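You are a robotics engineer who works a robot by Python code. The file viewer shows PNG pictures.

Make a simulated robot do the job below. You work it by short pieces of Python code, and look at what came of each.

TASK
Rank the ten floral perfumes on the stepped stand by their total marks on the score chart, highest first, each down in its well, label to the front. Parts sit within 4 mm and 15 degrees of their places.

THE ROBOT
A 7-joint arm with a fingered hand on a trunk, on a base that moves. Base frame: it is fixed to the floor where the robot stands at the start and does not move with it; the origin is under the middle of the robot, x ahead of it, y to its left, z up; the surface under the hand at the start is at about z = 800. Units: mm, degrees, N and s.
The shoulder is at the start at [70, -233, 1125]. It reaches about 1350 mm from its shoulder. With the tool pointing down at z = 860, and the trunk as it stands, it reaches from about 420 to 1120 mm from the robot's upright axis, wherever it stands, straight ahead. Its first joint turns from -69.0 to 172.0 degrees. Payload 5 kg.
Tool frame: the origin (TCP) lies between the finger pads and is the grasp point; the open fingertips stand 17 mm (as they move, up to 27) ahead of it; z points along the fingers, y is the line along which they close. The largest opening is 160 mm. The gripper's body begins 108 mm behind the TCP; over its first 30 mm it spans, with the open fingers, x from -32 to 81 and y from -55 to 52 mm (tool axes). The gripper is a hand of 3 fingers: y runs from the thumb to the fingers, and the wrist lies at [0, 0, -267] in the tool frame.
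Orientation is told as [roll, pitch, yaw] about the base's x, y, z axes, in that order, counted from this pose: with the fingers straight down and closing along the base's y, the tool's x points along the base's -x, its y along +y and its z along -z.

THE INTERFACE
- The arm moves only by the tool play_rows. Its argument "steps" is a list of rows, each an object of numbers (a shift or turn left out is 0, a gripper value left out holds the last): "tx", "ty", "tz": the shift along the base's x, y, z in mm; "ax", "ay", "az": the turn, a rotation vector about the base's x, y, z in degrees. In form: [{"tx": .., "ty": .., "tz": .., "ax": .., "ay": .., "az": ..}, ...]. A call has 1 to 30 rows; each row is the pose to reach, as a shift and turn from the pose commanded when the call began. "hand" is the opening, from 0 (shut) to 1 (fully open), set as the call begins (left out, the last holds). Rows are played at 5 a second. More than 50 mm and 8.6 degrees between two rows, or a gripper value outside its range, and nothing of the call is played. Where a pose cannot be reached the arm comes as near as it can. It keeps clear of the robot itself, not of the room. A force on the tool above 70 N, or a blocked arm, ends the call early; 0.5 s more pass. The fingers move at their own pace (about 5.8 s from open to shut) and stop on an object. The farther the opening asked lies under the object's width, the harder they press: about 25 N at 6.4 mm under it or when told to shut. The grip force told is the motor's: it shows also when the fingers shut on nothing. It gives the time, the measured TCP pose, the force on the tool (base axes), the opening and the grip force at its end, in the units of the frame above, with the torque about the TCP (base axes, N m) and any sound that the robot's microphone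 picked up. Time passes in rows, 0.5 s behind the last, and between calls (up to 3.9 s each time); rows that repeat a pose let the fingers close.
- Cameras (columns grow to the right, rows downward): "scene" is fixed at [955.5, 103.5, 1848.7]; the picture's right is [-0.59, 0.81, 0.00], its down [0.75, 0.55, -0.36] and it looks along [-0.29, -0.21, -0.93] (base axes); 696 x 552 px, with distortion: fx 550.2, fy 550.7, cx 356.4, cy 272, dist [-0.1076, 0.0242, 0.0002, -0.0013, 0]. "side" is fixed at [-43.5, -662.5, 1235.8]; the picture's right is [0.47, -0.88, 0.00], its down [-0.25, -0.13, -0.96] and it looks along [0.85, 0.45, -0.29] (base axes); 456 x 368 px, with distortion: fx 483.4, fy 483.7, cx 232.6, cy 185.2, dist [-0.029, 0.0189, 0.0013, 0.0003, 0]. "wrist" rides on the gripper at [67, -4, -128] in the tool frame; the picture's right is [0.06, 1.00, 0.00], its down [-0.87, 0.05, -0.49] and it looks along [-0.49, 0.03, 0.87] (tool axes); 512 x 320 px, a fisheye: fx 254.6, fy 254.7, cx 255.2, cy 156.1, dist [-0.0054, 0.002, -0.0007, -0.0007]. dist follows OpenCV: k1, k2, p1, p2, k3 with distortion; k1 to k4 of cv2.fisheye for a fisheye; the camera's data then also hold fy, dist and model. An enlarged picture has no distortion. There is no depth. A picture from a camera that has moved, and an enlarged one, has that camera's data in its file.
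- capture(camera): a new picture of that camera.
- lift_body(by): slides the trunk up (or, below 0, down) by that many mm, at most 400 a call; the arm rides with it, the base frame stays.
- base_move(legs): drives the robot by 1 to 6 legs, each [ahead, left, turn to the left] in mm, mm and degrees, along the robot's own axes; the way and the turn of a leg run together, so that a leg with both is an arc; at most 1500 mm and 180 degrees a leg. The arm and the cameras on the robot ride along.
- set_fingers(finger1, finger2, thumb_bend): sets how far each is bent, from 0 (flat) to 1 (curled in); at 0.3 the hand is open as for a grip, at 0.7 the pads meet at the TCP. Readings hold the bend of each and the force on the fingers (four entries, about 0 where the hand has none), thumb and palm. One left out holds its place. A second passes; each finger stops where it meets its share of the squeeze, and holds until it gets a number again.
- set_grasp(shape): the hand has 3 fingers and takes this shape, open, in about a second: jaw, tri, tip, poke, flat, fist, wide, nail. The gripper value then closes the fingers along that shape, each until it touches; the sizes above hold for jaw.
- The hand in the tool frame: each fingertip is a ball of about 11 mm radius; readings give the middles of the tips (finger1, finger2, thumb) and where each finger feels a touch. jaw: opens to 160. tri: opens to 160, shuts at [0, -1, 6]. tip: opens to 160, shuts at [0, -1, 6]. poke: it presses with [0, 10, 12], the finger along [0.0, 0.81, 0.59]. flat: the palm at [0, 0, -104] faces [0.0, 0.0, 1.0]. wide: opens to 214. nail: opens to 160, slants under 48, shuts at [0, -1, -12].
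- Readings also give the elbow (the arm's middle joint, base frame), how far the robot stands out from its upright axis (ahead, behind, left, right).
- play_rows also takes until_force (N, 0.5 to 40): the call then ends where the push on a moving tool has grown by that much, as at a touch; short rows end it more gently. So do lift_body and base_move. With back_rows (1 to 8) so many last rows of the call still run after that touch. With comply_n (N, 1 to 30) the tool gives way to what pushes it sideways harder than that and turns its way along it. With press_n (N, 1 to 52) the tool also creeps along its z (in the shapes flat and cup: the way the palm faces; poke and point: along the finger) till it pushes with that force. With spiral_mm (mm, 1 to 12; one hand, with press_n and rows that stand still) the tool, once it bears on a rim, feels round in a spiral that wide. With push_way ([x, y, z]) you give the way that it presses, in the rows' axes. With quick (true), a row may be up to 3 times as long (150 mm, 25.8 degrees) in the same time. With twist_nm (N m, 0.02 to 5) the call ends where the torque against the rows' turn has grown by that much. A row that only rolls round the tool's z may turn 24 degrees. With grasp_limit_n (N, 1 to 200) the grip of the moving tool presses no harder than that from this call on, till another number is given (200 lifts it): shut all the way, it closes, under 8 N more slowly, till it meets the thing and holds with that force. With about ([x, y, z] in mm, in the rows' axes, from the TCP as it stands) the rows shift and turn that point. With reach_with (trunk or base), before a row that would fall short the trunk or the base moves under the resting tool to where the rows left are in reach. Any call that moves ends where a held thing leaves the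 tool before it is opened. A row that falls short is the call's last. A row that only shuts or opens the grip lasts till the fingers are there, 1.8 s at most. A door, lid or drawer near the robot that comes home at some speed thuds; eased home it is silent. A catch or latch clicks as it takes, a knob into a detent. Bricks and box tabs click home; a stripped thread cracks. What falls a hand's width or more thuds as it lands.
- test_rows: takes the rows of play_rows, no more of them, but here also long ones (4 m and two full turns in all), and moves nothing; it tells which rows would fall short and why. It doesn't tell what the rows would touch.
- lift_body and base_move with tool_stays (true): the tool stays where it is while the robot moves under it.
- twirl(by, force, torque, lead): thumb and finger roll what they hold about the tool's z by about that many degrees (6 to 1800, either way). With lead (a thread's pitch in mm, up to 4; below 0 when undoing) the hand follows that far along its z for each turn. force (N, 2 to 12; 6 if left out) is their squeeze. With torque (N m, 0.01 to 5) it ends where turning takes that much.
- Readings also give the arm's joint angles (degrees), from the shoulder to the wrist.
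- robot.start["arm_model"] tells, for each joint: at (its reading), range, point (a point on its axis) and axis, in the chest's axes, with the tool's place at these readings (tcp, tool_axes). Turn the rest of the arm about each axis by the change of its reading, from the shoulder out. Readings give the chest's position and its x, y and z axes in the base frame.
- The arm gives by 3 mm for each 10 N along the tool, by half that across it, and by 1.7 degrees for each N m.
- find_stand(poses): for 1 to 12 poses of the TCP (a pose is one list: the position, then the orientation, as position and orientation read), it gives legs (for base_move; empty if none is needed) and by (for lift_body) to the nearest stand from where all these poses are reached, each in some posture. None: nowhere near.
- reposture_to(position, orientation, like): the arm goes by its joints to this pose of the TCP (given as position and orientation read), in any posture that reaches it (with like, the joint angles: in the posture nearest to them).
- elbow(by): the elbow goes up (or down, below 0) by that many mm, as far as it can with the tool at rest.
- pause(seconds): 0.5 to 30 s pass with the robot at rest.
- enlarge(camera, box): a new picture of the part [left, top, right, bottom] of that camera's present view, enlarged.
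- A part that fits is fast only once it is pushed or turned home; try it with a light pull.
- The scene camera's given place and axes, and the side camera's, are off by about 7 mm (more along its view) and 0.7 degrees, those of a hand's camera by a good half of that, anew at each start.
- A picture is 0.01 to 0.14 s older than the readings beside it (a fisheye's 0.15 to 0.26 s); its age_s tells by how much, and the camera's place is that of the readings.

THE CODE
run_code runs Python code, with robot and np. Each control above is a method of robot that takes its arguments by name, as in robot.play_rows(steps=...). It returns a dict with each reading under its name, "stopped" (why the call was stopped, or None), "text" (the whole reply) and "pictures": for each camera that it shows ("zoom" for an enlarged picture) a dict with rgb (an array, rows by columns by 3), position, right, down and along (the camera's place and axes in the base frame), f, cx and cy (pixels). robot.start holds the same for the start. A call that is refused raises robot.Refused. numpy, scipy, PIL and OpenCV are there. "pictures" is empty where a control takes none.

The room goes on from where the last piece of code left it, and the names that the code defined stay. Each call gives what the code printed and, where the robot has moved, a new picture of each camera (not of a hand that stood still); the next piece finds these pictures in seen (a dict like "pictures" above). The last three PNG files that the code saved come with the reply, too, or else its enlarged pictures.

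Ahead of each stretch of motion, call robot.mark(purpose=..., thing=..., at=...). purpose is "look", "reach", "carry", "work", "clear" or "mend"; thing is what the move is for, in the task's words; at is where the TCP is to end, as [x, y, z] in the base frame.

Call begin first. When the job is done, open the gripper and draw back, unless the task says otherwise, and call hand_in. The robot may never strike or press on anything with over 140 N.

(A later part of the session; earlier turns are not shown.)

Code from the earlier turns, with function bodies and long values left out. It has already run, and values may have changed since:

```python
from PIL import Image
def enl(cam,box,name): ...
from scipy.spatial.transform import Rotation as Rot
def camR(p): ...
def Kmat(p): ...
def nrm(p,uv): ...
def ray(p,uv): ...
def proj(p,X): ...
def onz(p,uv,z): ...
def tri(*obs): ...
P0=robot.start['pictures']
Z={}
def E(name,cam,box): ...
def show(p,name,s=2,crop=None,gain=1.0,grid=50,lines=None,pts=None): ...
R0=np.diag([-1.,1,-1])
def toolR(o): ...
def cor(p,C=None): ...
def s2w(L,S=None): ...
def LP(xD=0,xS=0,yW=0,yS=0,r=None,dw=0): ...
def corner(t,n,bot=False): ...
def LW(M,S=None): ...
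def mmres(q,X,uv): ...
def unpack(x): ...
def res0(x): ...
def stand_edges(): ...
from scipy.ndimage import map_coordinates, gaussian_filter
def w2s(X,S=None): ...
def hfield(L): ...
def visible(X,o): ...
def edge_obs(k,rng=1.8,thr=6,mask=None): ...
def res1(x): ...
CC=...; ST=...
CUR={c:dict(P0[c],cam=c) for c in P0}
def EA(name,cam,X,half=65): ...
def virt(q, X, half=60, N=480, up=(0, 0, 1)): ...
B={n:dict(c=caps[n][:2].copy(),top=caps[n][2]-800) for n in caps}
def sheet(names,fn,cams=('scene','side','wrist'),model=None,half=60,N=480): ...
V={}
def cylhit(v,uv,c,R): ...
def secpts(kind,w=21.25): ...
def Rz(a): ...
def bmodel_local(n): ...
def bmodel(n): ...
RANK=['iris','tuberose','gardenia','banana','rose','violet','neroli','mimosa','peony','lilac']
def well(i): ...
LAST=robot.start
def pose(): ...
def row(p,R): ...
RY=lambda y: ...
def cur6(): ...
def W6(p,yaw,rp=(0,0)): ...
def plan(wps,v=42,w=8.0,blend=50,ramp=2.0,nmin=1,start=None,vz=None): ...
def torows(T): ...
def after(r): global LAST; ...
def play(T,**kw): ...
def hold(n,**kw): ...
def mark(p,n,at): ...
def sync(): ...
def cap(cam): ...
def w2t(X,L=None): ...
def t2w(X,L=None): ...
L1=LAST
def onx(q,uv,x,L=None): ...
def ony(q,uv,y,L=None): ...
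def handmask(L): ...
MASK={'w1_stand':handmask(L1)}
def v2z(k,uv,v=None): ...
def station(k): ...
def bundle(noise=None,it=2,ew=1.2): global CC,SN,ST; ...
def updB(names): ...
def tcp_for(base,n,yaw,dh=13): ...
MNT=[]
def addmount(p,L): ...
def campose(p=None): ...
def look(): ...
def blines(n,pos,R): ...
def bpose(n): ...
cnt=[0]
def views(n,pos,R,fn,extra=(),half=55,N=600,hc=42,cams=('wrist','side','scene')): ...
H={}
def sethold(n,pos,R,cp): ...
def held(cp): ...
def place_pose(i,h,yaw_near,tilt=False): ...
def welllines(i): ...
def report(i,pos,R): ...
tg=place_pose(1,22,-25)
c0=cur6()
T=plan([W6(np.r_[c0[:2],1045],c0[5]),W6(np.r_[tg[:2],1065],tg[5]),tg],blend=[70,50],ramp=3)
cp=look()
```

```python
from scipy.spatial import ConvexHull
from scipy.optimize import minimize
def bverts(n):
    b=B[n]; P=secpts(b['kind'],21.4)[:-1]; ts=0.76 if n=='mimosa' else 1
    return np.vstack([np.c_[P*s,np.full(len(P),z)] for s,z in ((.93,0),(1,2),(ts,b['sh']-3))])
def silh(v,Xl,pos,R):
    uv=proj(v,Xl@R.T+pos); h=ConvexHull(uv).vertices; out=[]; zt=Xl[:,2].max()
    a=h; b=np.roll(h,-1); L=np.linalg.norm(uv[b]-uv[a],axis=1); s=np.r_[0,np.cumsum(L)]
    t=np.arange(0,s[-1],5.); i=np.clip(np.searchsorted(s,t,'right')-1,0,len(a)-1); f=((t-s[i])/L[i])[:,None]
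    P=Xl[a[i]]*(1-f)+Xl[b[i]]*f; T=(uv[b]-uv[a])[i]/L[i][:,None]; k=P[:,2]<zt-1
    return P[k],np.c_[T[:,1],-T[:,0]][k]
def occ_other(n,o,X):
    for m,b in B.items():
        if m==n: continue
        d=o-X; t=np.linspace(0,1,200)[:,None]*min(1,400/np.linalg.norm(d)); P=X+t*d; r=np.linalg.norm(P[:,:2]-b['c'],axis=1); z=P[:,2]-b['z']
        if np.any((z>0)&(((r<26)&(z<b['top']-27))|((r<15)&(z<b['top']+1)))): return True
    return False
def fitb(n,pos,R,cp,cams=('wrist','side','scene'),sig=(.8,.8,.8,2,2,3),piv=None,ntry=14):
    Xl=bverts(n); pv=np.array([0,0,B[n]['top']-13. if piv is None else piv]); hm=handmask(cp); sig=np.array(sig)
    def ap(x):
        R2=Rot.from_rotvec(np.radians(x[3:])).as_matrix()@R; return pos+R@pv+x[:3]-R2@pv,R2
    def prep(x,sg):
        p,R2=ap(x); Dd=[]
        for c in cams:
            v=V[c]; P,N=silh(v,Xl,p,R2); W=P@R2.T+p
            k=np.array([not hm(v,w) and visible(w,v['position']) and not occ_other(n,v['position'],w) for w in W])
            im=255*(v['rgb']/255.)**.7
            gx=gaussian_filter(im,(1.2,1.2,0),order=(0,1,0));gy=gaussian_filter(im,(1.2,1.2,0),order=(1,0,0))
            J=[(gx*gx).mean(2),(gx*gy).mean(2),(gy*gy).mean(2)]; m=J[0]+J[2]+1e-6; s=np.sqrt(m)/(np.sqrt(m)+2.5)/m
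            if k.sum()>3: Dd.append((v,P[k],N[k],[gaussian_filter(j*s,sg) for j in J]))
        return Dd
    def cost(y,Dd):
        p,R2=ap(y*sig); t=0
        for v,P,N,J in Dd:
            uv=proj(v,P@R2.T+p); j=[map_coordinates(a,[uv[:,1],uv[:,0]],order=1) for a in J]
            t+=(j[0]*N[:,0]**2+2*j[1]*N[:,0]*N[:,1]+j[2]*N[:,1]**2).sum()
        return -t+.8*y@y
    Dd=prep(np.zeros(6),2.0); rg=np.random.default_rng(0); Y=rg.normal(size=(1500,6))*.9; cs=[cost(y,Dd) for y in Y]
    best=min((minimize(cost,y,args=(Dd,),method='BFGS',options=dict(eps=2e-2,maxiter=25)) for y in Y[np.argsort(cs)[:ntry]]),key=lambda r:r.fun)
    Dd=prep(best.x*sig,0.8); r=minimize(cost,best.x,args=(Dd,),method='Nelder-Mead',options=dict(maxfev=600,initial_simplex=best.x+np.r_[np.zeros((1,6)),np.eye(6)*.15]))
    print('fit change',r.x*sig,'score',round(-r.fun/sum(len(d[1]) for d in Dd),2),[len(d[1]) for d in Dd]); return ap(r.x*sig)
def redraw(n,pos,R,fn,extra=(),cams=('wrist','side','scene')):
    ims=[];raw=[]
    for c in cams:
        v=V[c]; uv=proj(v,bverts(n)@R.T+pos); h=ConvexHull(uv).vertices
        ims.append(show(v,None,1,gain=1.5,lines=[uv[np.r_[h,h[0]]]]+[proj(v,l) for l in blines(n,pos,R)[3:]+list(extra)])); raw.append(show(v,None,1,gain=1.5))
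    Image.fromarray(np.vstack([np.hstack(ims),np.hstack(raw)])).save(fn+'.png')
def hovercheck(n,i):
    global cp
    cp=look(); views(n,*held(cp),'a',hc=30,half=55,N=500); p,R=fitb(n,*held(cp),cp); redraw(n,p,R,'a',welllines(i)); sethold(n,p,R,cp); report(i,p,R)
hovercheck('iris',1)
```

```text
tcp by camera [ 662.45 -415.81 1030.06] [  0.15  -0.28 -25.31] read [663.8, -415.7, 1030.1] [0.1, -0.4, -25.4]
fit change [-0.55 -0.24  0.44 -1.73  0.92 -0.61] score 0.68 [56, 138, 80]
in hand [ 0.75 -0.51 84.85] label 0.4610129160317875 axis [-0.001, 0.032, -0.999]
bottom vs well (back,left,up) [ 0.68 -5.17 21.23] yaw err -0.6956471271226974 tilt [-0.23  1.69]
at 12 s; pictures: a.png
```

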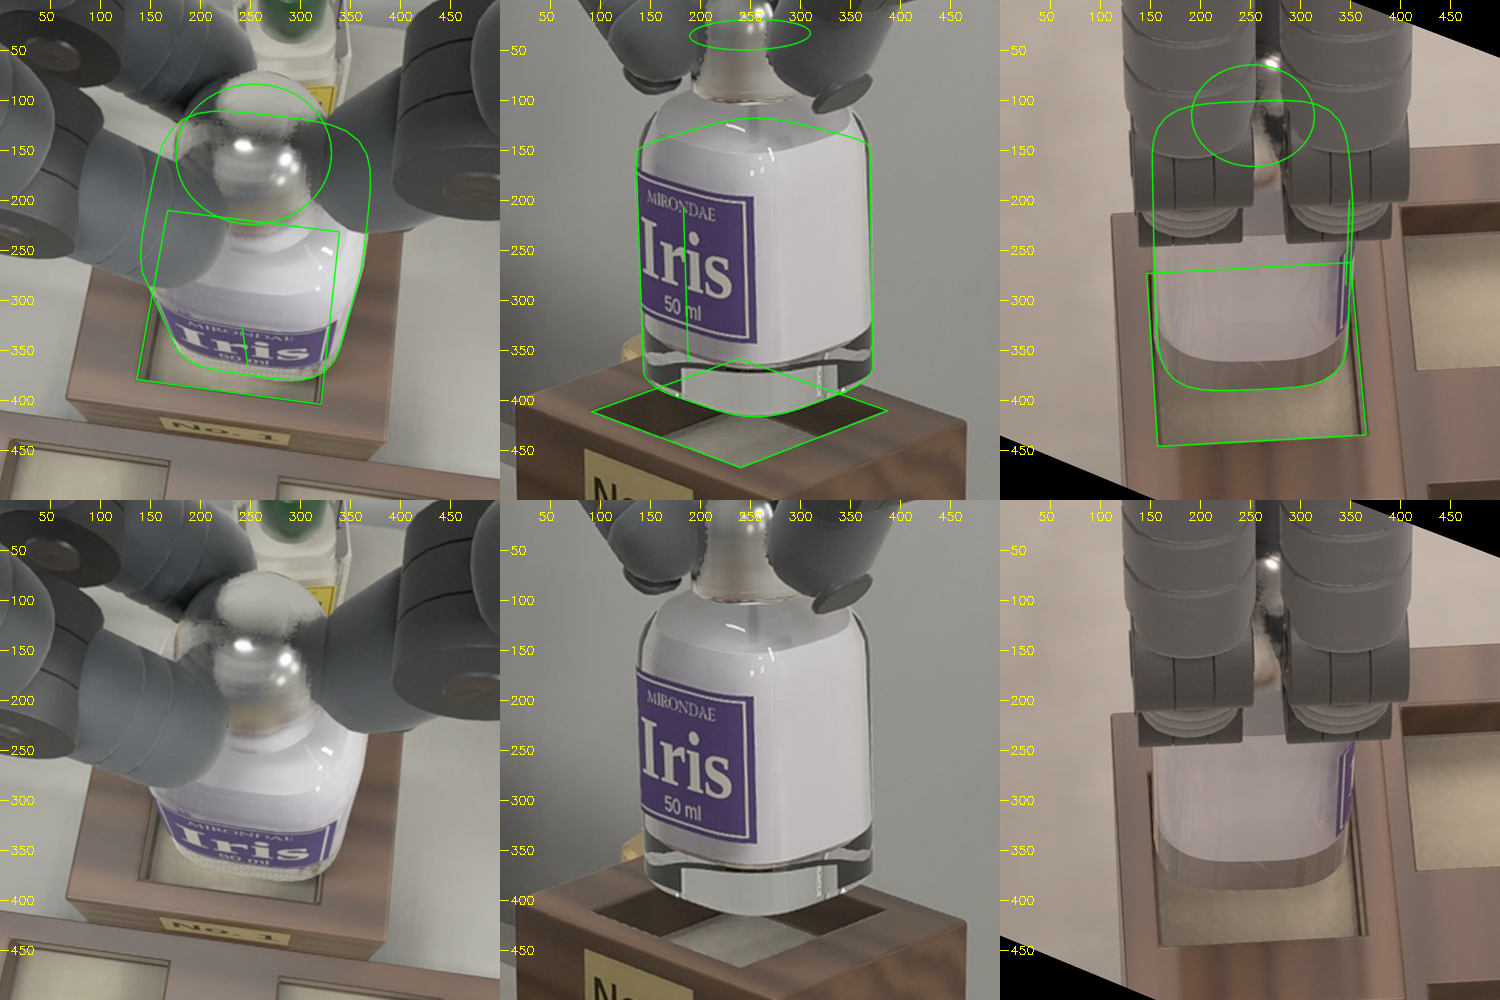

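```python
def usecp(cp):
    global LAST
    LAST=dict(LAST,position=list(cp['position']),orientation=list(cp['orientation']),fake=True)
MNT[:]=MNT[:4]
def look():
    cap('wrist'); cp=campose()
    if not LAST.get('fake') and np.linalg.norm(cp['position']-LAST['position'])<1.0: addmount(CUR['wrist'],LAST); cp=campose()
    print('tcp by camera',cp['position'],cp['orientation'],'read',np.array(LAST['position']),np.array(LAST['orientation'])); usecp(cp); return cp
usecp(cp)
# store a wrist view of the stand for later calibration
E('w2_stand','wrist',[165,0,375,125]); MASK['w2_stand']=handmask(cp)
for m in ('tuberose','banana','rose'): EA('w2_'+m,'wrist',np.r_[B[m]['c'],845])
tg=place_pose(1,15,-25,True); print(tg)
play(plan([tg],v=5,ramp=1))
hovercheck('iris',1)
```

```text
[ 663.3  -413.25 1023.79    1.83   -0.04  -24.62]
{'t': 12.8, 'stopped': None, 'position': [664.8, -412.3, 1024.0], 'orientation': [1.7, 0.1, -24.6], 'force': [-0.3, 0.0, -1.8], 'wrist_torque': [0.02, -0.01, 0.0], 'grip_width': 13.6, 'grip_force': 15.5, 'finger forces': [6.2, 5.7, 0.0, 0.0, 11.5, 0.0], 'fingertips': [[15.0, 14.9, 5.6], [-14.8, 14.3, 6.4], [-0.2, -19.3, 4.2]], 'joint angles': [146.2, 51.9, -135.3, 112.1, -79.4, 30.2, 74.6]}
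{'touch': [[10.5, 9.3, 6.2], [-8.4, 8.1, 7.1], [0.9, -9.9, 6.4]], "joints allow a turn about the tool's z of": [90.0, -240.0]}
tcp by camera [ 663.79 -411.43 1023.3 ] [  1.58   0.26 -24.43] read [ 664.8 -412.3 1024. ] [  1.7   0.1 -24.6]
fit change [ 0.03 -0.18  0.35 -0.15 -0.19 -0.82] score 0.66 [54, 137, 82]
in hand [ 0.34 -0.74 84.49] label 1.2714159284078155 axis [0.003, 0.033, -0.999]
bottom vs well (back,left,up) [-0.37  1.26 14.86] yaw err -0.6264347060977684 tilt [0.07 0.31]
at 13 s; pictures: scene, wrist, side, a.png
```

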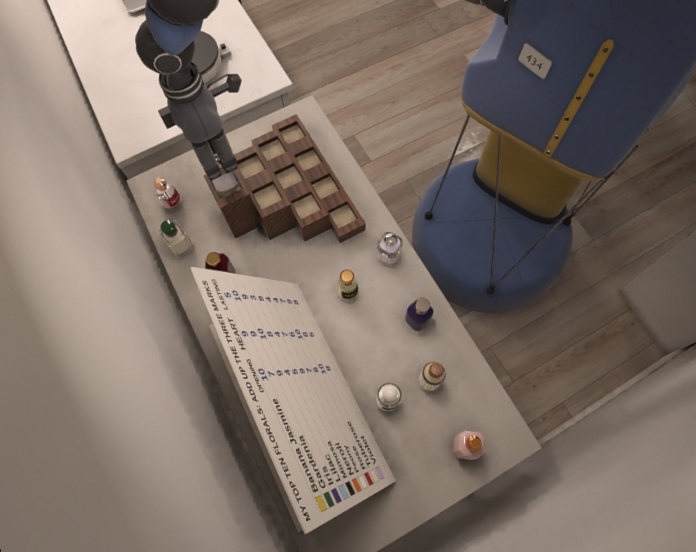

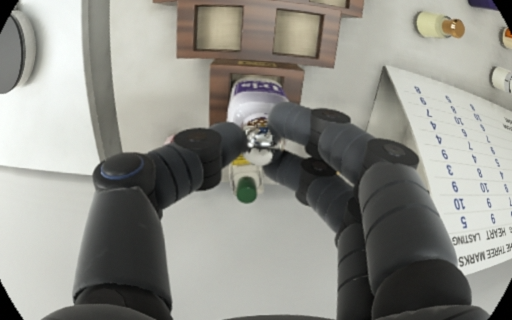

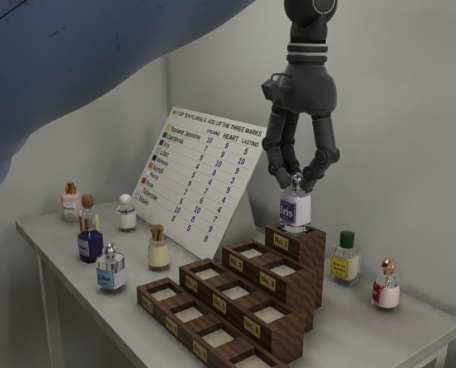

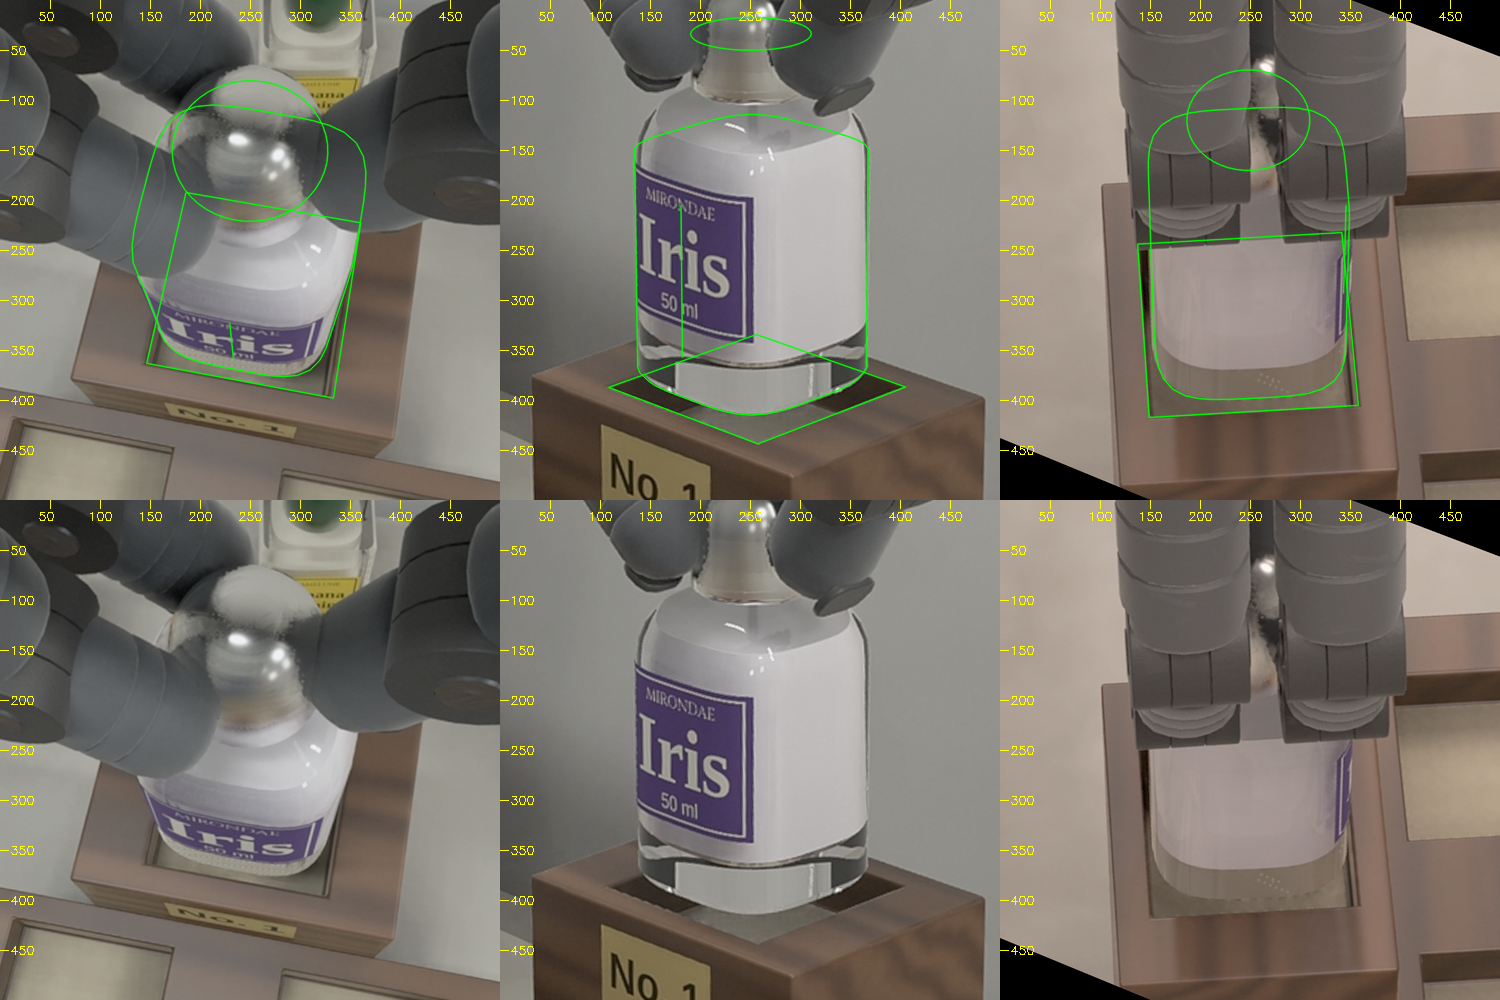

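```python
def insert(n,i,gain=0.7,f=4):
    c0=cur6(); p,R=held(cp); w=well(i); d=(w-p); d[:2]*=gain
    a=c0.copy(); a[:2]+=d[:2]; a[2]+=min(-0.5,d[2]+14); b=a.copy(); b[2]=c0[2]+d[2]-2.5
    mark('carry',n,c0[:3]+d)
    r=play(plan([a,b],v=3.5,ramp=1.5,blend=1),until_force=f)
    print('bottom above floor',t2w(H['p'])[2]-w[2]); return r
r=insert('iris',1); print(r['text'])
hovercheck('iris',1)
```

```text
{'t': 15.1, 'stopped': "stopped in row 7: the force on the tool changed by as much as was asked; the commanded pose now lies on the row's line, as far along as the tool got", 'position': [664.6, -412.4, 1009.9], 'orientation': [1.7, 0.2, -24.4], 'force': [-1.2, 0.5, 0.4], 'wrist_torque': [0.0, 0.04, 0.0], 'grip_width': 13.6, 'grip_force': 14.8, 'finger forces': [6.8, 5.9, 0.0, 0.0, 12.1, 0.1], 'fingertips': [[15.0, 14.9, 5.6], [-14.8, 14.3, 6.4], [-0.2, -19.3, 4.2]], 'joint angles': [145.1, 52.5, -135.2, 112.7, -78.8, 29.0, 75.0]}
{'touch': [[9.8, 9.4, 7.0], [-9.1, 9.6, 7.6], [0.7, -10.4, 6.7]], "joints allow a turn about the tool's z of": [90.0, -240.0], 'stopped in row 7': "the force on the tool changed by as much as was asked; the commanded pose now lies on the row's line, as far along as the tool got"}
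bottom above floor 1.4593732372347858
t: 15.1
position: [664.6, -412.4, 1009.9]
orientation: [1.7, 0.2, -24.4]
force: [-1.2, 0.5, 0.4]
wrist_torque: [0.0, 0.04, 0.0]
grip_width: 13.6
grip_force: 14.8
shape: jaw
bend: [0.68, 0.68, 0.66]
finger forces: [6.8, 5.9, 0.0, 0.0, 12.1, 0.1]
fingertips: [[15.0, 14.9, 5.6], [-14.8, 14.3, 6.4], [-0.2, -19.3, 4.2]]
touch: [[9.8, 9.4, 7.0], [-9.1, 9.6, 7.6], [0.7, -10.4, 6.7]]
joint angles: [145.1, 52.5, -135.2, 112.7, -78.8, 29.0, 75.0]
elbow: [301.1, -663.0, 1406.6]
joints allow a turn about the tool's z of: [90.0, -240.0]
trunk travel left (down, up): [-515.0, 425.0]
robot x, y, heading: [-1.3, 0.0, 0.2]
stands out: [725.0, 280.0, 280.0, 771.0]
chest position: [4.3, -5.9, 1125.2]
chest axes: [[1.0, 0.0, -0.0034], [0.0, 1.0, 0.0049], [0.0034, -0.0049, 1.0]]
stopped in row 7: the force on the tool changed by as much as was asked; the commanded pose now lies on the row's line, as far along as the tool got
tcp by camera [ 664.7  -413.14 1009.93] [  1.72   0.23 -24.48] read [ 664.6 -412.4 1009.9] [  1.7   0.2 -24.4]
fit change [ 0.04  0.89  1.33 -0.19  0.55  0.63] score 0.68 [55, 78, 47]
in hand [ 1.25 -0.43 83.17] label 0.652202069103423 axis [-0.004, 0.04, -0.999]
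bottom vs well (back,left,up) [0.31 0.56 2.82] yaw err -0.04528745204135021 tilt [0.46 0.58]
at 15 s; pictures: scene, wrist, side, a.png
```

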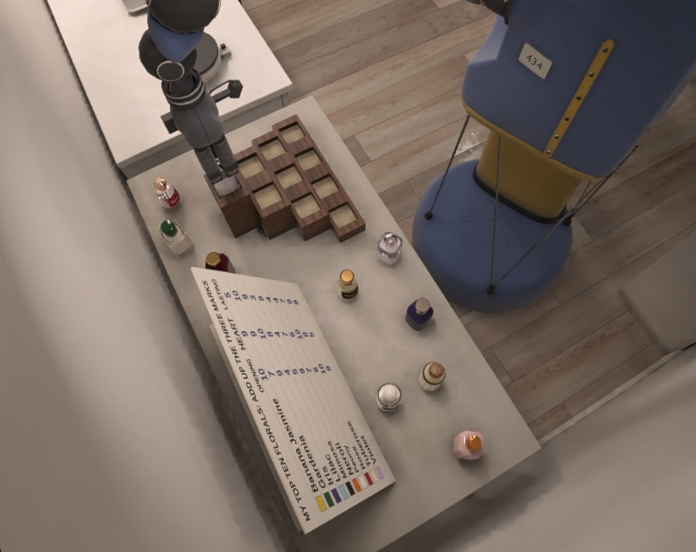

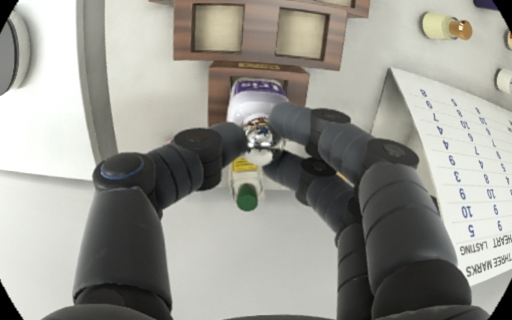

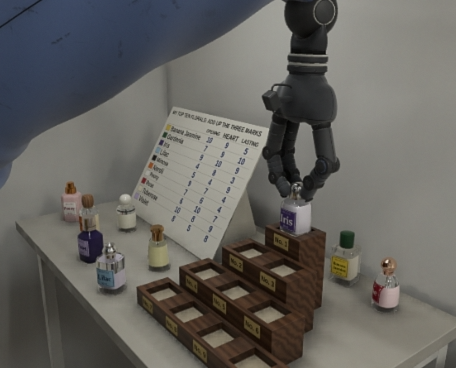

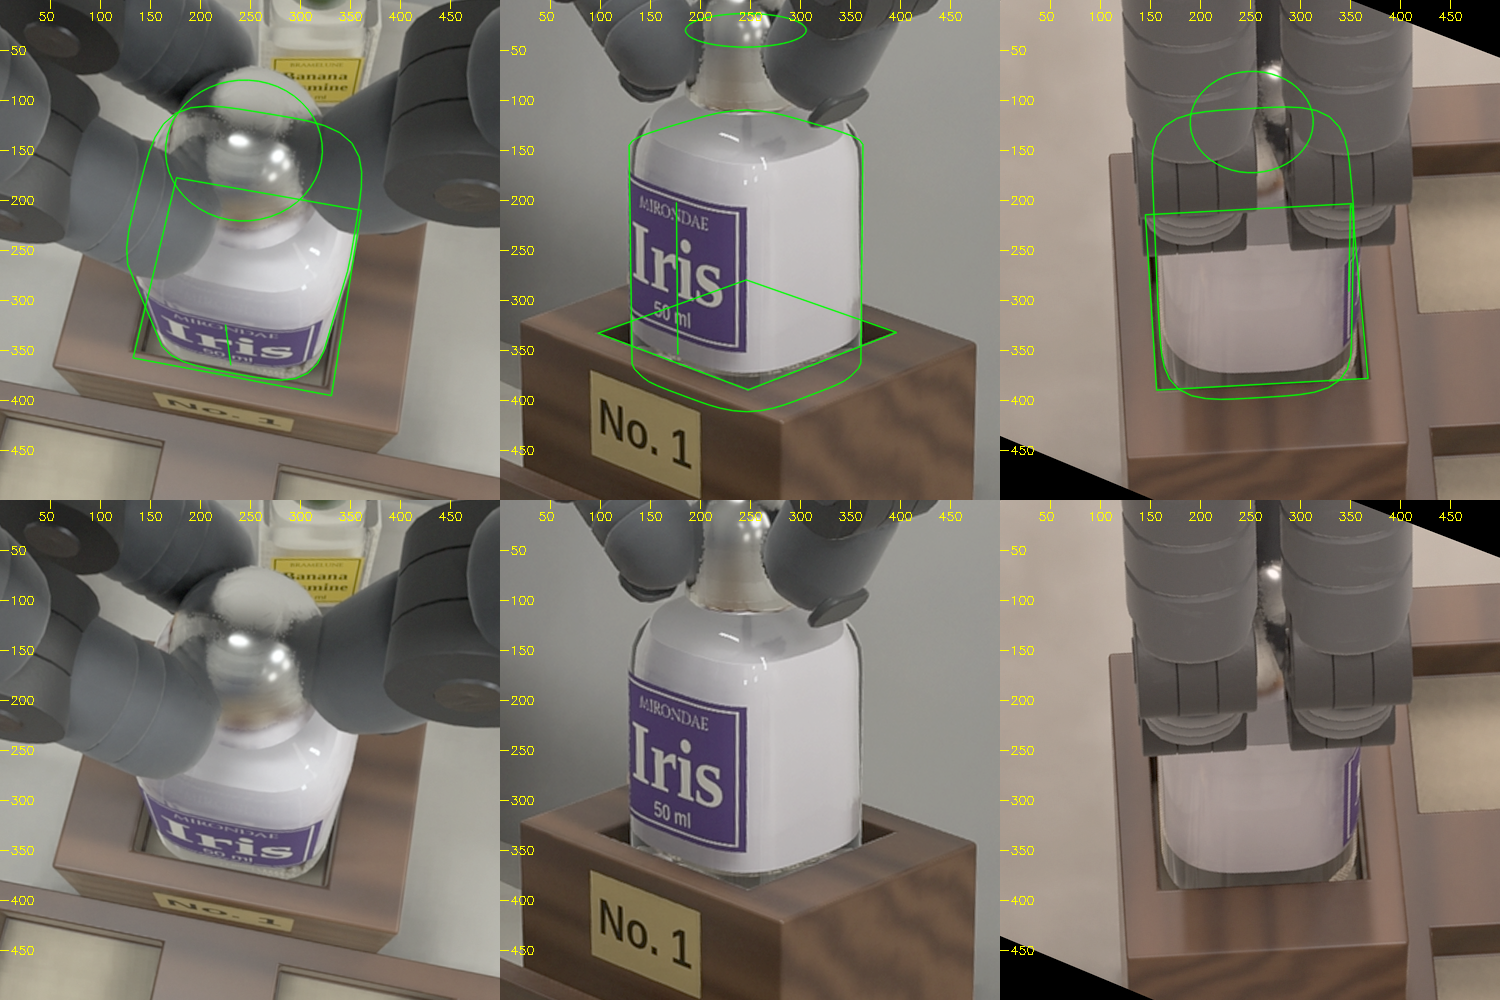

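```python
def hand_spheres(op):
    segs=[]
    for x,s,ex in ((15,1,0),(-15,1,0),(0,-1,2)):
        y=op/2+11+(s<0); t=np.array([x,s*y,6]); pip=np.array([x,s*(min(71,52+.28*y)),-57]); dip=np.array([x,s*(27+.66*y),-15]); base=np.array([x,s*34,-107])
        segs+=[(t,dip,13+ex/2),(dip,pip,14+ex),(pip,base,15+ex)]
    A=np.array
    segs+=[(A([0,-25,-135]),A([0,25,-135]),35),(A([0,0,-140]),A([0,0,-240]),33),(A([0,0,-267]),A([0,0,-300]),48),(A([30,-4,-142]),A([70,-4,-142]),21),(A([-38,0,-132]),A([-38,0,-150]),13)]
    return np.vstack([a+(b-a)*np.linspace(0,1,7)[:,None] for a,b,r in segs]),np.repeat([r for a,b,r in segs],7)
def sdbox(P,lo,hi):
    d=np.maximum(np.array(lo)-P,P-np.array(hi)); return np.linalg.norm(np.maximum(d,0),axis=-1)+np.minimum(d.max(-1),0)
def sdcyl(P,c,r,z0,z1):
    d=np.stack([np.linalg.norm(P[:,:2]-c,axis=1)-r,np.maximum(z0-P[:,2],P[:,2]-z1)],1); return np.linalg.norm(np.maximum(d,0),axis=-1)+np.minimum(d.max(-1),0)
def world_d(P,skip=()):
    L=w2s(P); h0,h,W,D,S,dw=ST[4:]; o={}
    o['stand']=np.min([sdbox(L,[r*D,-(4-r)*W/2,0],[(r+1)*D,(4-r)*W/2,h0+h*r]) for r in range(4)],0)
    e1=np.array([21,419,0.]);e1/=np.linalg.norm(e1); e2=np.array([153,-7.7,262.]);l2=np.linalg.norm(e2);e2/=l2; e3=np.cross(e1,e2)
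    o['chart']=np.minimum(sdbox((L-[176,196,3])@np.array([e1,e2,e3]).T,[-3,0,-3],[423,l2+2,8]),sdbox(L,[300,280,0],[380,530,180]))
    o['wall']=np.minimum(424-L[:,0],760-L[:,1])
    for m,b in B.items():
        if m in skip: continue
        Q=(P-np.r_[b['c'],b['z']])@Rz(b['lab'])
        bd=sdcyl(Q,0,21.5,0,b['top']-28) if b['kind']=='r' else sdbox(Q,[-21.5,-21.5,0],[21.5,21.5,b['top']-28])
        o[m]=np.minimum(bd,sdcyl(Q,0,13.5,0,b['top']))
    return o
def clear(T,op,carry=False,skip=(),lim=30,start=None):
    T=np.vstack([cur6() if start is None else start,T]); T=np.stack([np.interp(np.arange(0,len(T)-.99,.25),np.arange(len(T)),T[:,j]) for j in range(6)],1)
    P,Rr=hand_spheres(op); best={}
    if carry:
        skip=tuple(skip)+(H['n'],); s=secpts(B[H['n']]['kind']); s=np.vstack([s,(s[1:]+s[:-1])/2]); Pb=np.vstack([np.c_[s,np.full(len(s),z)] for z in (0,20,40,62)])@H['R'].T+H['p']
    for i,x in enumerate(T):
        for nm,PP,rr in [('hand',P,Rr)]+([('bottle',Pb,0)] if carry else []):
            for k,d in world_d(PP@toolR(x[3:]).T+x[:3],skip).items():
                m=float((d-rr).min())
                if m<best.get((nm,k),(1e9,))[0]: best[(nm,k)]=(round(m,1),i/4)
    print('rows',(len(T)-1)//4,'clearances',{k:v for k,v in best.items() if v[0]<lim}); return best
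def SW(u,v,z,yaw): return W6(np.r_[s2w([u,v,0])[:2],z],yaw)
def placed(n,i): w=well(i); B[n].update(c=w[:2],z=w[2]+1,lab=ST[2]+180)
placed('iris',1)
def fit_static(n,keys,cpx,sig=(1,1,.7,.01,.01,2),fn='a'):
    pos,R=bpose(n)
    for c,k in keys.items(): V[c]=virt(cor(Z[k]),pos+[0,0,45],60,500)
    p,R=fitb(n,pos,R,cpx,cams=tuple(keys),sig=sig); redraw(n,p,R,fn,[blines(n,p,R)[2]],cams=tuple(keys)); print(n,p,np.degrees(np.arctan2(R[1,0],R[0,0]))); return p,R
far=dict(position=np.array([0,0,3000.]),orientation=[0,0,0],fingertips=LAST['fingertips'])
pt,Rt=fit_static('tuberose',{'wrist':'tuberose_wrist','scene':'tuberose_scene'},far)
n='tuberose'; g=tcp_for(pt,n,36); c0=cur6()
T=plan([W6(np.r_[c0[:2],1060],-22),SW(275,75,1060,36),W6(np.r_[g[:2],1010],36),W6(g+[0,0,35],36)],blend=[20,40,40]); clear(T,42)
```

```text
fit change [-0.67 -0.   -0.29  0.   -0.    5.76] score 0.51 [137, 107]
tuberose [ 787.29 -346.85  798.47] 41.76369153935252
rows 14 clearances {('hand', 'chart'): (25.1, 14.0), ('hand', 'iris'): (5.0, 0.0), ('hand', 'tuberose'): (16.3, 14.0)}
at 15 s; pictures: a.png
```

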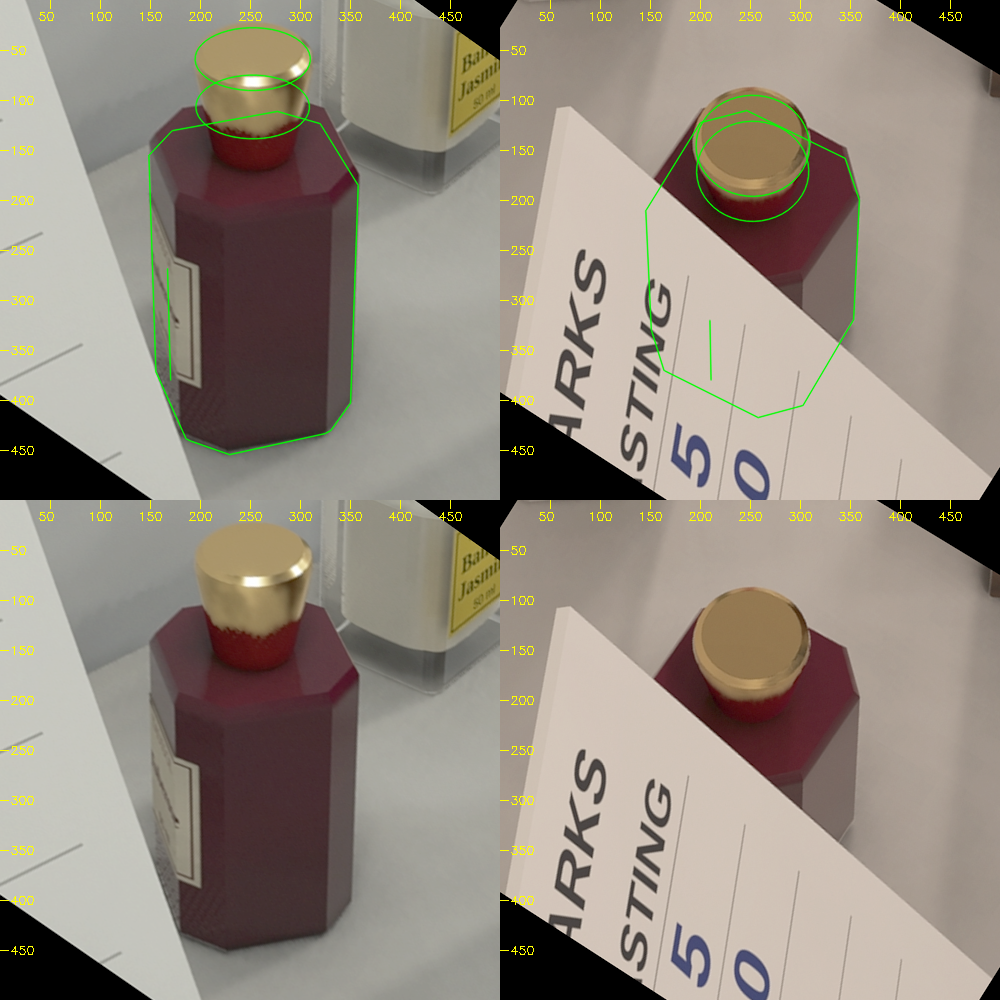

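```python
for m in RANK[1:]: B[m]['z']=799.8
B['tuberose'].update(c=np.array([787.3,-347.3]),lab=41)
def release(n,up=36,op=0.27):
    c0=cur6(); e=c0.copy(); e[2]+=up; mark('clear',n,e)
    T=np.vstack([c0,c0,plan([e],v=16,ramp=1.5)]); return play(T,hand=op)
release('iris')
n='tuberose'; g=tcp_for(bpose(n)[0],n,41); c0=cur6()
T=plan([SW(275,70,1058,41),W6(np.r_[g[:2],1010],41),W6(g+[0,0,30],41)],blend=[40,40]); b=clear(T,43)
assert min(v[0] for v in b.values())>8
mark('reach',n,g); play(T)
def precheck(n,sig=(1,1,.5,.01,.01,2)):
    global cp
    cp=look(); views(n,*bpose(n),'a',hc=48,half=62,N=500)
    if B[n]['kind']=='r': sig=tuple(sig[:5])+(.01,)
    p,R=fitb(n,*bpose(n),cp,sig=sig); redraw(n,p,R,'a',[blines(n,p,R)[2]]); l=np.degrees(np.arctan2(R[1,0],R[0,0]))%360
    print(n,p,l,'cap in tool',w2t(p+[0,0,B[n]['top']-13],cp)); return p,l
pp,ll=precheck(n)
```

```text
{'t': 17.4, 'stopped': None, 'position': [665.2, -412.3, 1046.7], 'orientation': [1.8, 0.2, -24.3], 'force': [-0.4, 0.5, -0.2], 'wrist_torque': [0.0, 0.0, 0.02], 'grip_width': 44.2, 'grip_force': 0.0, 'finger forces': [0.0, 0.1, 0.0, 0.0, 0.1, 0.0], 'fingertips': [[14.2, 32.1, 6.3], [-15.2, 32.2, 6.1], [0.5, -33.7, 6.2]], 'joint angles': [146.9, 51.7, -133.9, 110.9, -81.6, 31.5, 73.3]}
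{"joints allow a turn about the tool's z of": [100.0, -240.0]}
rows 14 clearances {('hand', 'chart'): (28.7, 13.5), ('hand', 'iris'): (14.5, 2.25), ('hand', 'tuberose'): (13.6, 14.0)}
{'t': 20.6, 'stopped': None, 'position': [786.9, -347.2, 922.8], 'orientation': [0.3, -0.2, 41.1], 'force': [0.8, 0.4, 0.1], 'wrist_torque': [0.01, 0.0, 0.0], 'grip_width': 44.2, 'grip_force': 0.0, 'finger forces': [0.1, 0.0, 0.0, 0.1, 0.0, 0.0], 'fingertips': [[14.2, 32.1, 6.3], [-15.2, 32.2, 6.1], [0.5, -33.7, 6.2]], 'joint angles': [130.2, 40.2, -133.9, 99.8, -69.5, 26.4, 11.7]}
{"joints allow a turn about the tool's z of": [160.0, -180.0]}
tcp by camera [ 787.16 -348.04  921.46] [ 0.33 -0.08 41.16] read [ 786.9 -347.2  922.8] [ 0.3 -0.2 41.1]
fit change [-0.01  0.01  0.11 -0.   -0.   -0.62] score 0.22 [60, 84]
tuberose [ 787.29 -347.29  799.91] 40.37813796930332 cap in tool [-0.55  0.28 34.56]
at 21 s; pictures: scene, wrist, side, a.png
```

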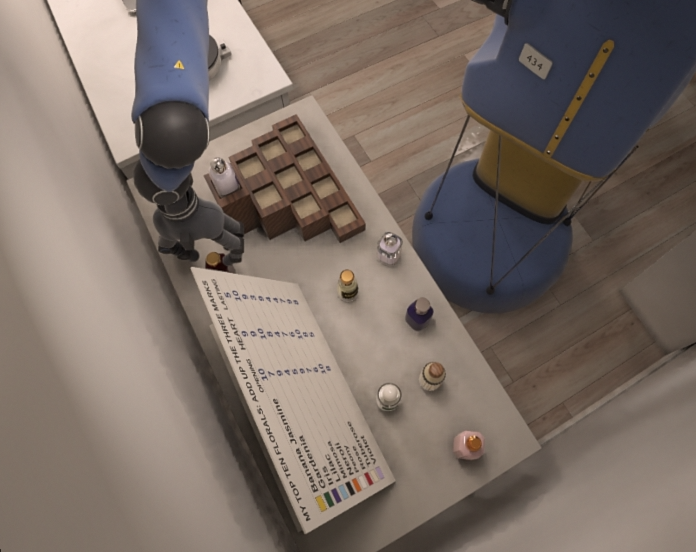

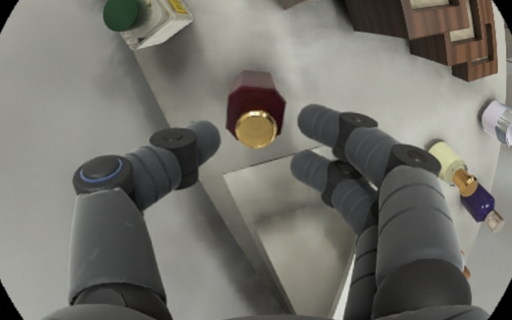

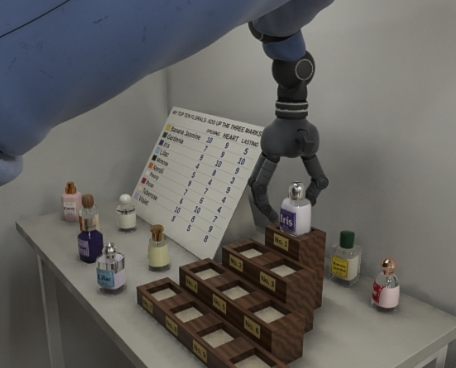

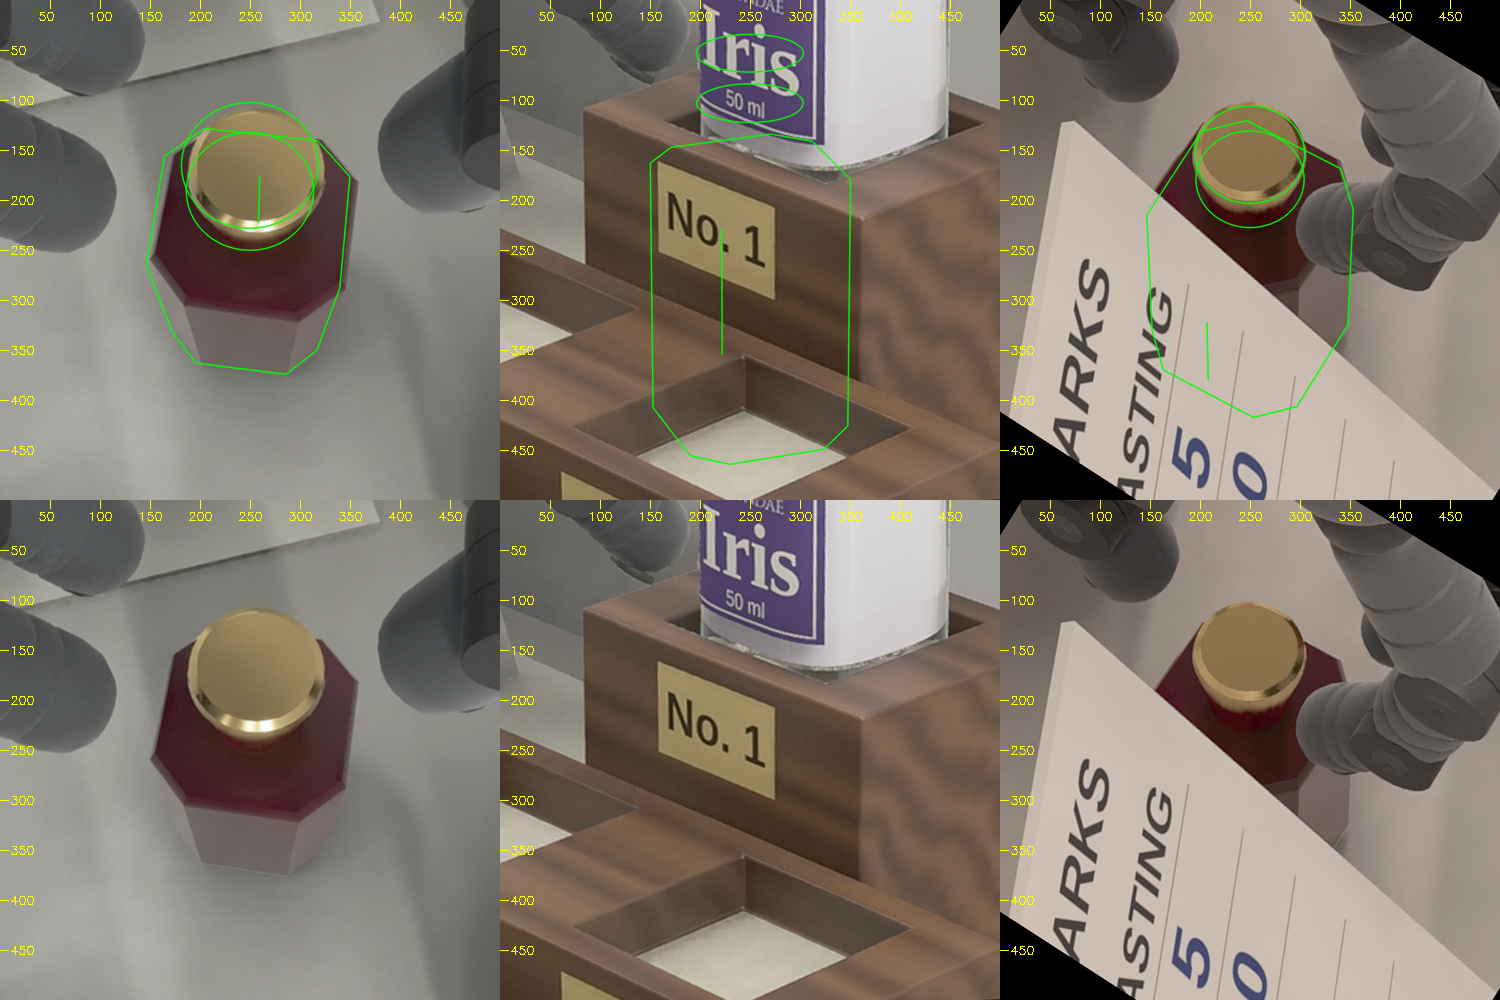

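```python
pp,ll=precheck('tuberose')
p,R=fitb('tuberose',*bpose('tuberose'),cp,cams=('wrist',),sig=(1,1,.3,.01,.01,2)); print(p,w2t(p+[0,0,87],cp)); redraw('tuberose',p,R,'b',[blines('tuberose',p,R)[2]])
```

```text
tcp by camera [ 787.16 -348.04  921.46] [ 0.33 -0.08 41.16] read [ 787.16 -348.04  921.46] [ 0.33 -0.08 41.16]
fit change [-0.02  0.03  0.1  -0.    0.   -0.59] score 0.22 [60, 84]
tuberose [ 787.28 -347.27  799.9 ] 40.4058132245103 cap in tool [-0.55  0.3  34.57]
fit change [ 1.06 -0.91 -0.   -0.   -0.   -1.42] score 0.32 [60]
[ 788.36 -348.21  799.8 ] [-0.74 -1.11 34.66]
at 21 s; pictures: a.png, b.png
```

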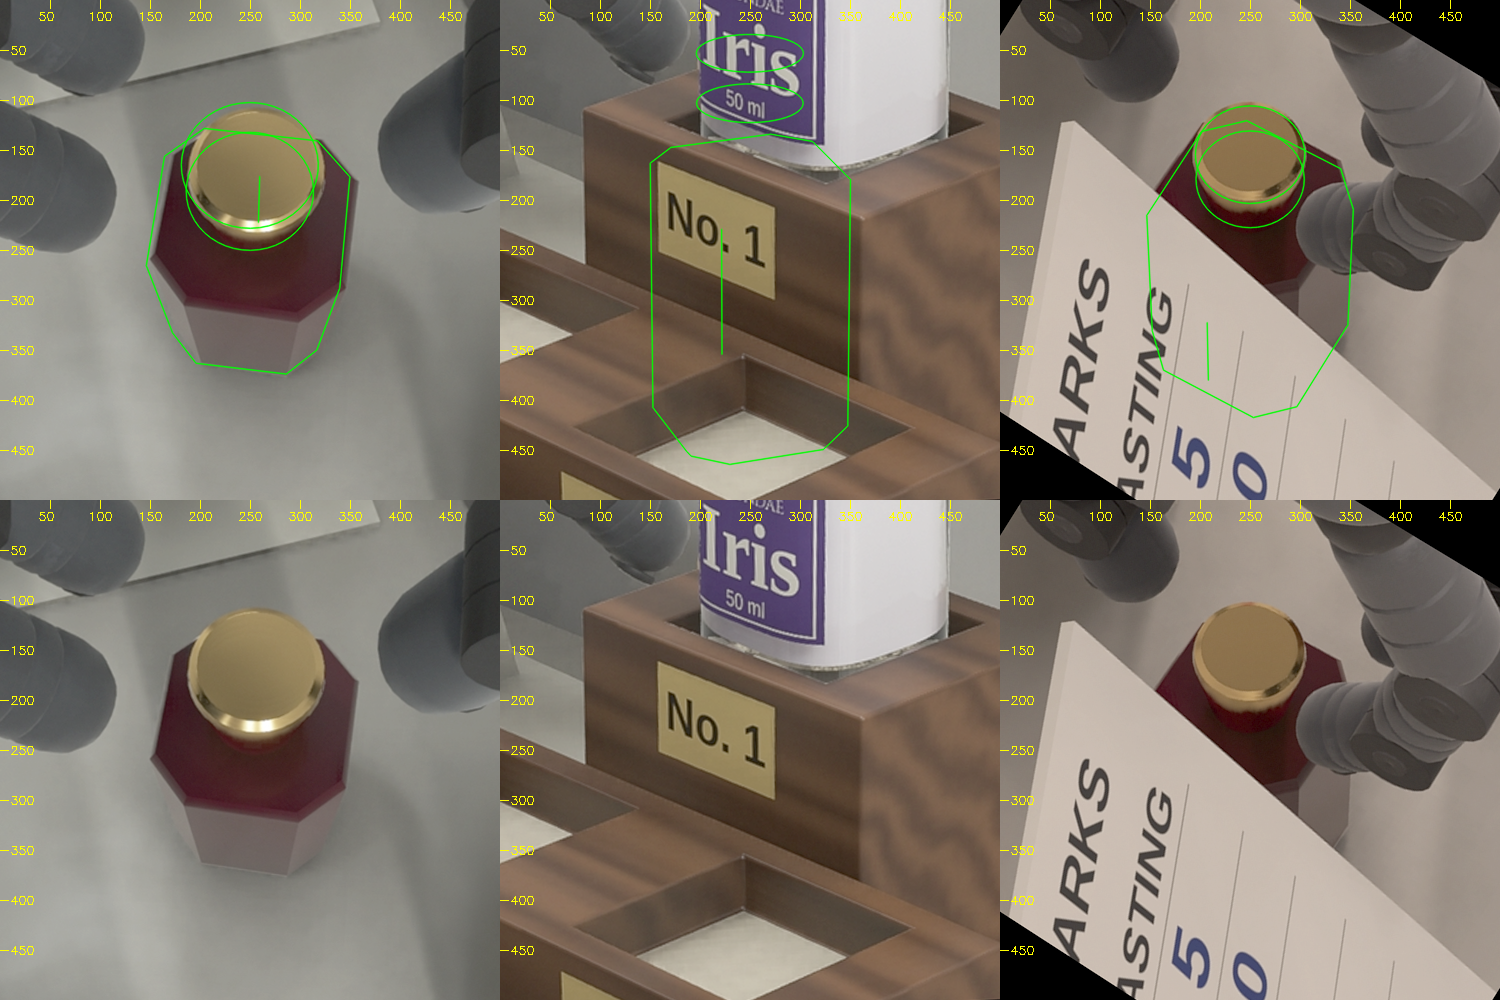

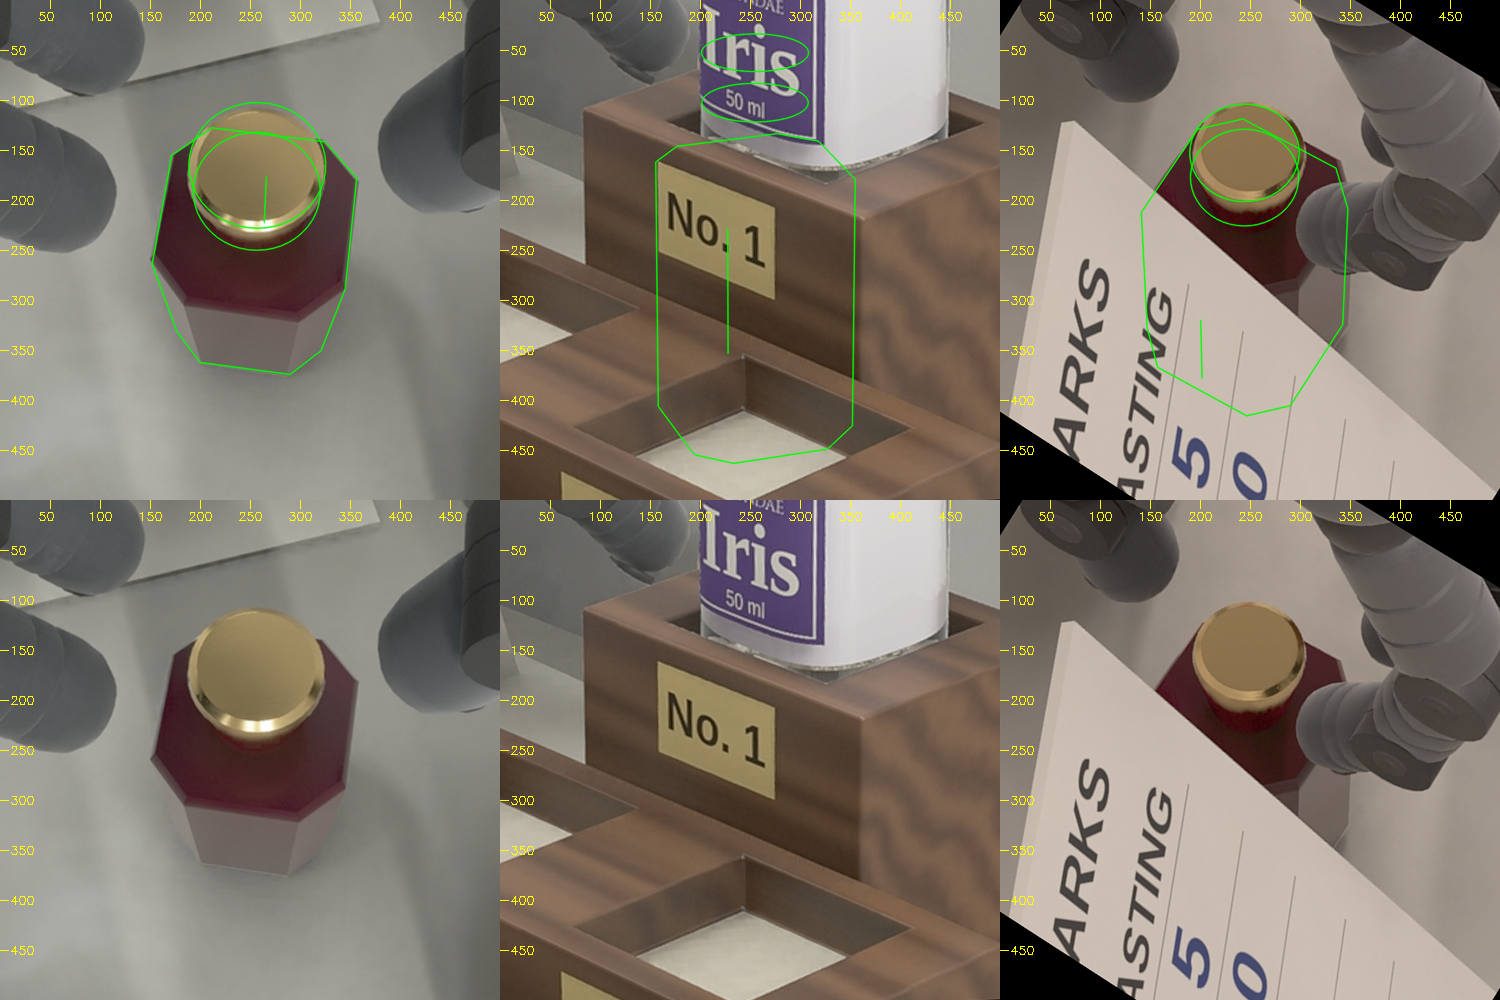

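```python
B['tuberose'].update(c=p[:2],lab=40,top=99.3)
def grab(n,yaw,dh=13,f=15):
    global cp
    g=tcp_for(bpose(n)[0],n,yaw,dh); mark('reach',n,g)
    if np.linalg.norm(g-cur6()[:3])>1.5:
        r=play(plan([W6(g,yaw)],v=12,ramp=1.5))
        assert not r['stopped']
    hold(3,hand=0.0,grasp_limit_n=f)
    cp=look(); sethold(n,*bpose(n),cp)
SNO={}
def cor(p,C=None):
    c=(C or CC)[p['cam']]; R=camR(p); q=dict(p)
    if p['cam']=='wrist': c=c+SNO.get(tuple(np.round(p['position'],1)),0)
    q['position']=np.array(p['position'])+R.T@c[:3]
    q['right'],q['down'],q['along']=Rot.from_rotvec(np.radians(c[3:])).as_matrix()@R
    return q
grab('tuberose',41)
views('tuberose',*held(cp),'a',N=500)
tg=place_pose(2,19,155); c0=cur6(); print(tg)
T=plan([W6(np.r_[c0[:2],1030],c0[5]),SW(215,105,1045,80),W6(np.r_[tg[:2],1045],tg[5]),tg],blend=[60,40,25],ramp=2.5); b=clear(T,14,True)
```

```text
{'t': 21.9, 'stopped': None, 'position': [789.6, -349.9, 893.3], 'orientation': [-0.1, -0.2, 41.0], 'force': [0.4, 0.3, 0.3], 'wrist_torque': [-0.02, -0.01, -0.01], 'grip_width': 44.2, 'grip_force': 0.1, 'finger forces': [0.0, 0.0, 0.0, 0.0, 0.1, 0.0], 'fingertips': [[14.2, 32.1, 6.3], [-15.2, 32.2, 6.1], [0.5, -33.7, 6.2]], 'joint angles': [126.3, 41.7, -131.0, 99.9, -70.6, 22.8, 11.6]}
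{"joints allow a turn about the tool's z of": [160.0, -180.0]}
{'t': 24.6, 'stopped': None, 'position': [790.0, -349.8, 893.1], 'orientation': [-0.1, -0.1, 41.0], 'force': [0.0, -0.3, 0.1], 'wrist_torque': [0.02, 0.06, 0.0], 'grip_width': 12.4, 'grip_force': 13.3, 'finger forces': [7.6, 4.6, 0.0, 0.0, 10.5, 0.0], 'fingertips': [[15.6, 14.5, 5.8], [-15.2, 15.9, 5.4], [0.1, -18.3, 3.9]], 'joint angles': [126.2, 41.6, -131.0, 99.8, -70.6, 22.9, 11.5]}
{'mean force': [-0.24, 0.03, 0.01], 'touch': [[10.9, 9.9, 7.6], [-9.1, 10.1, 4.0], [-1.6, -8.3, 3.4]], "joints allow a turn about the tool's z of": [160.0, -180.0]}
tcp by camera [ 789.88 -349.12  892.29] [-0.03 -0.12 41.01] read [ 790.  -349.8  893.1] [-0.1 -0.1 41. ]
in hand [ 0.74  1.74 92.49] label -178.99116331789918 axis [-0.002, -0.001, -1.0]
[ 624.1  -347.13 1000.19    0.      0.    155.93]
rows 20 clearances {('hand', 'chart'): (27.5, 0.75), ('hand', 'iris'): (13.6, 20.0), ('bottle', 'stand'): (6.6, 20.0), ('bottle', 'iris'): (16.9, 16.5)}
at 25 s; pictures: scene, wrist, side, a.png
```

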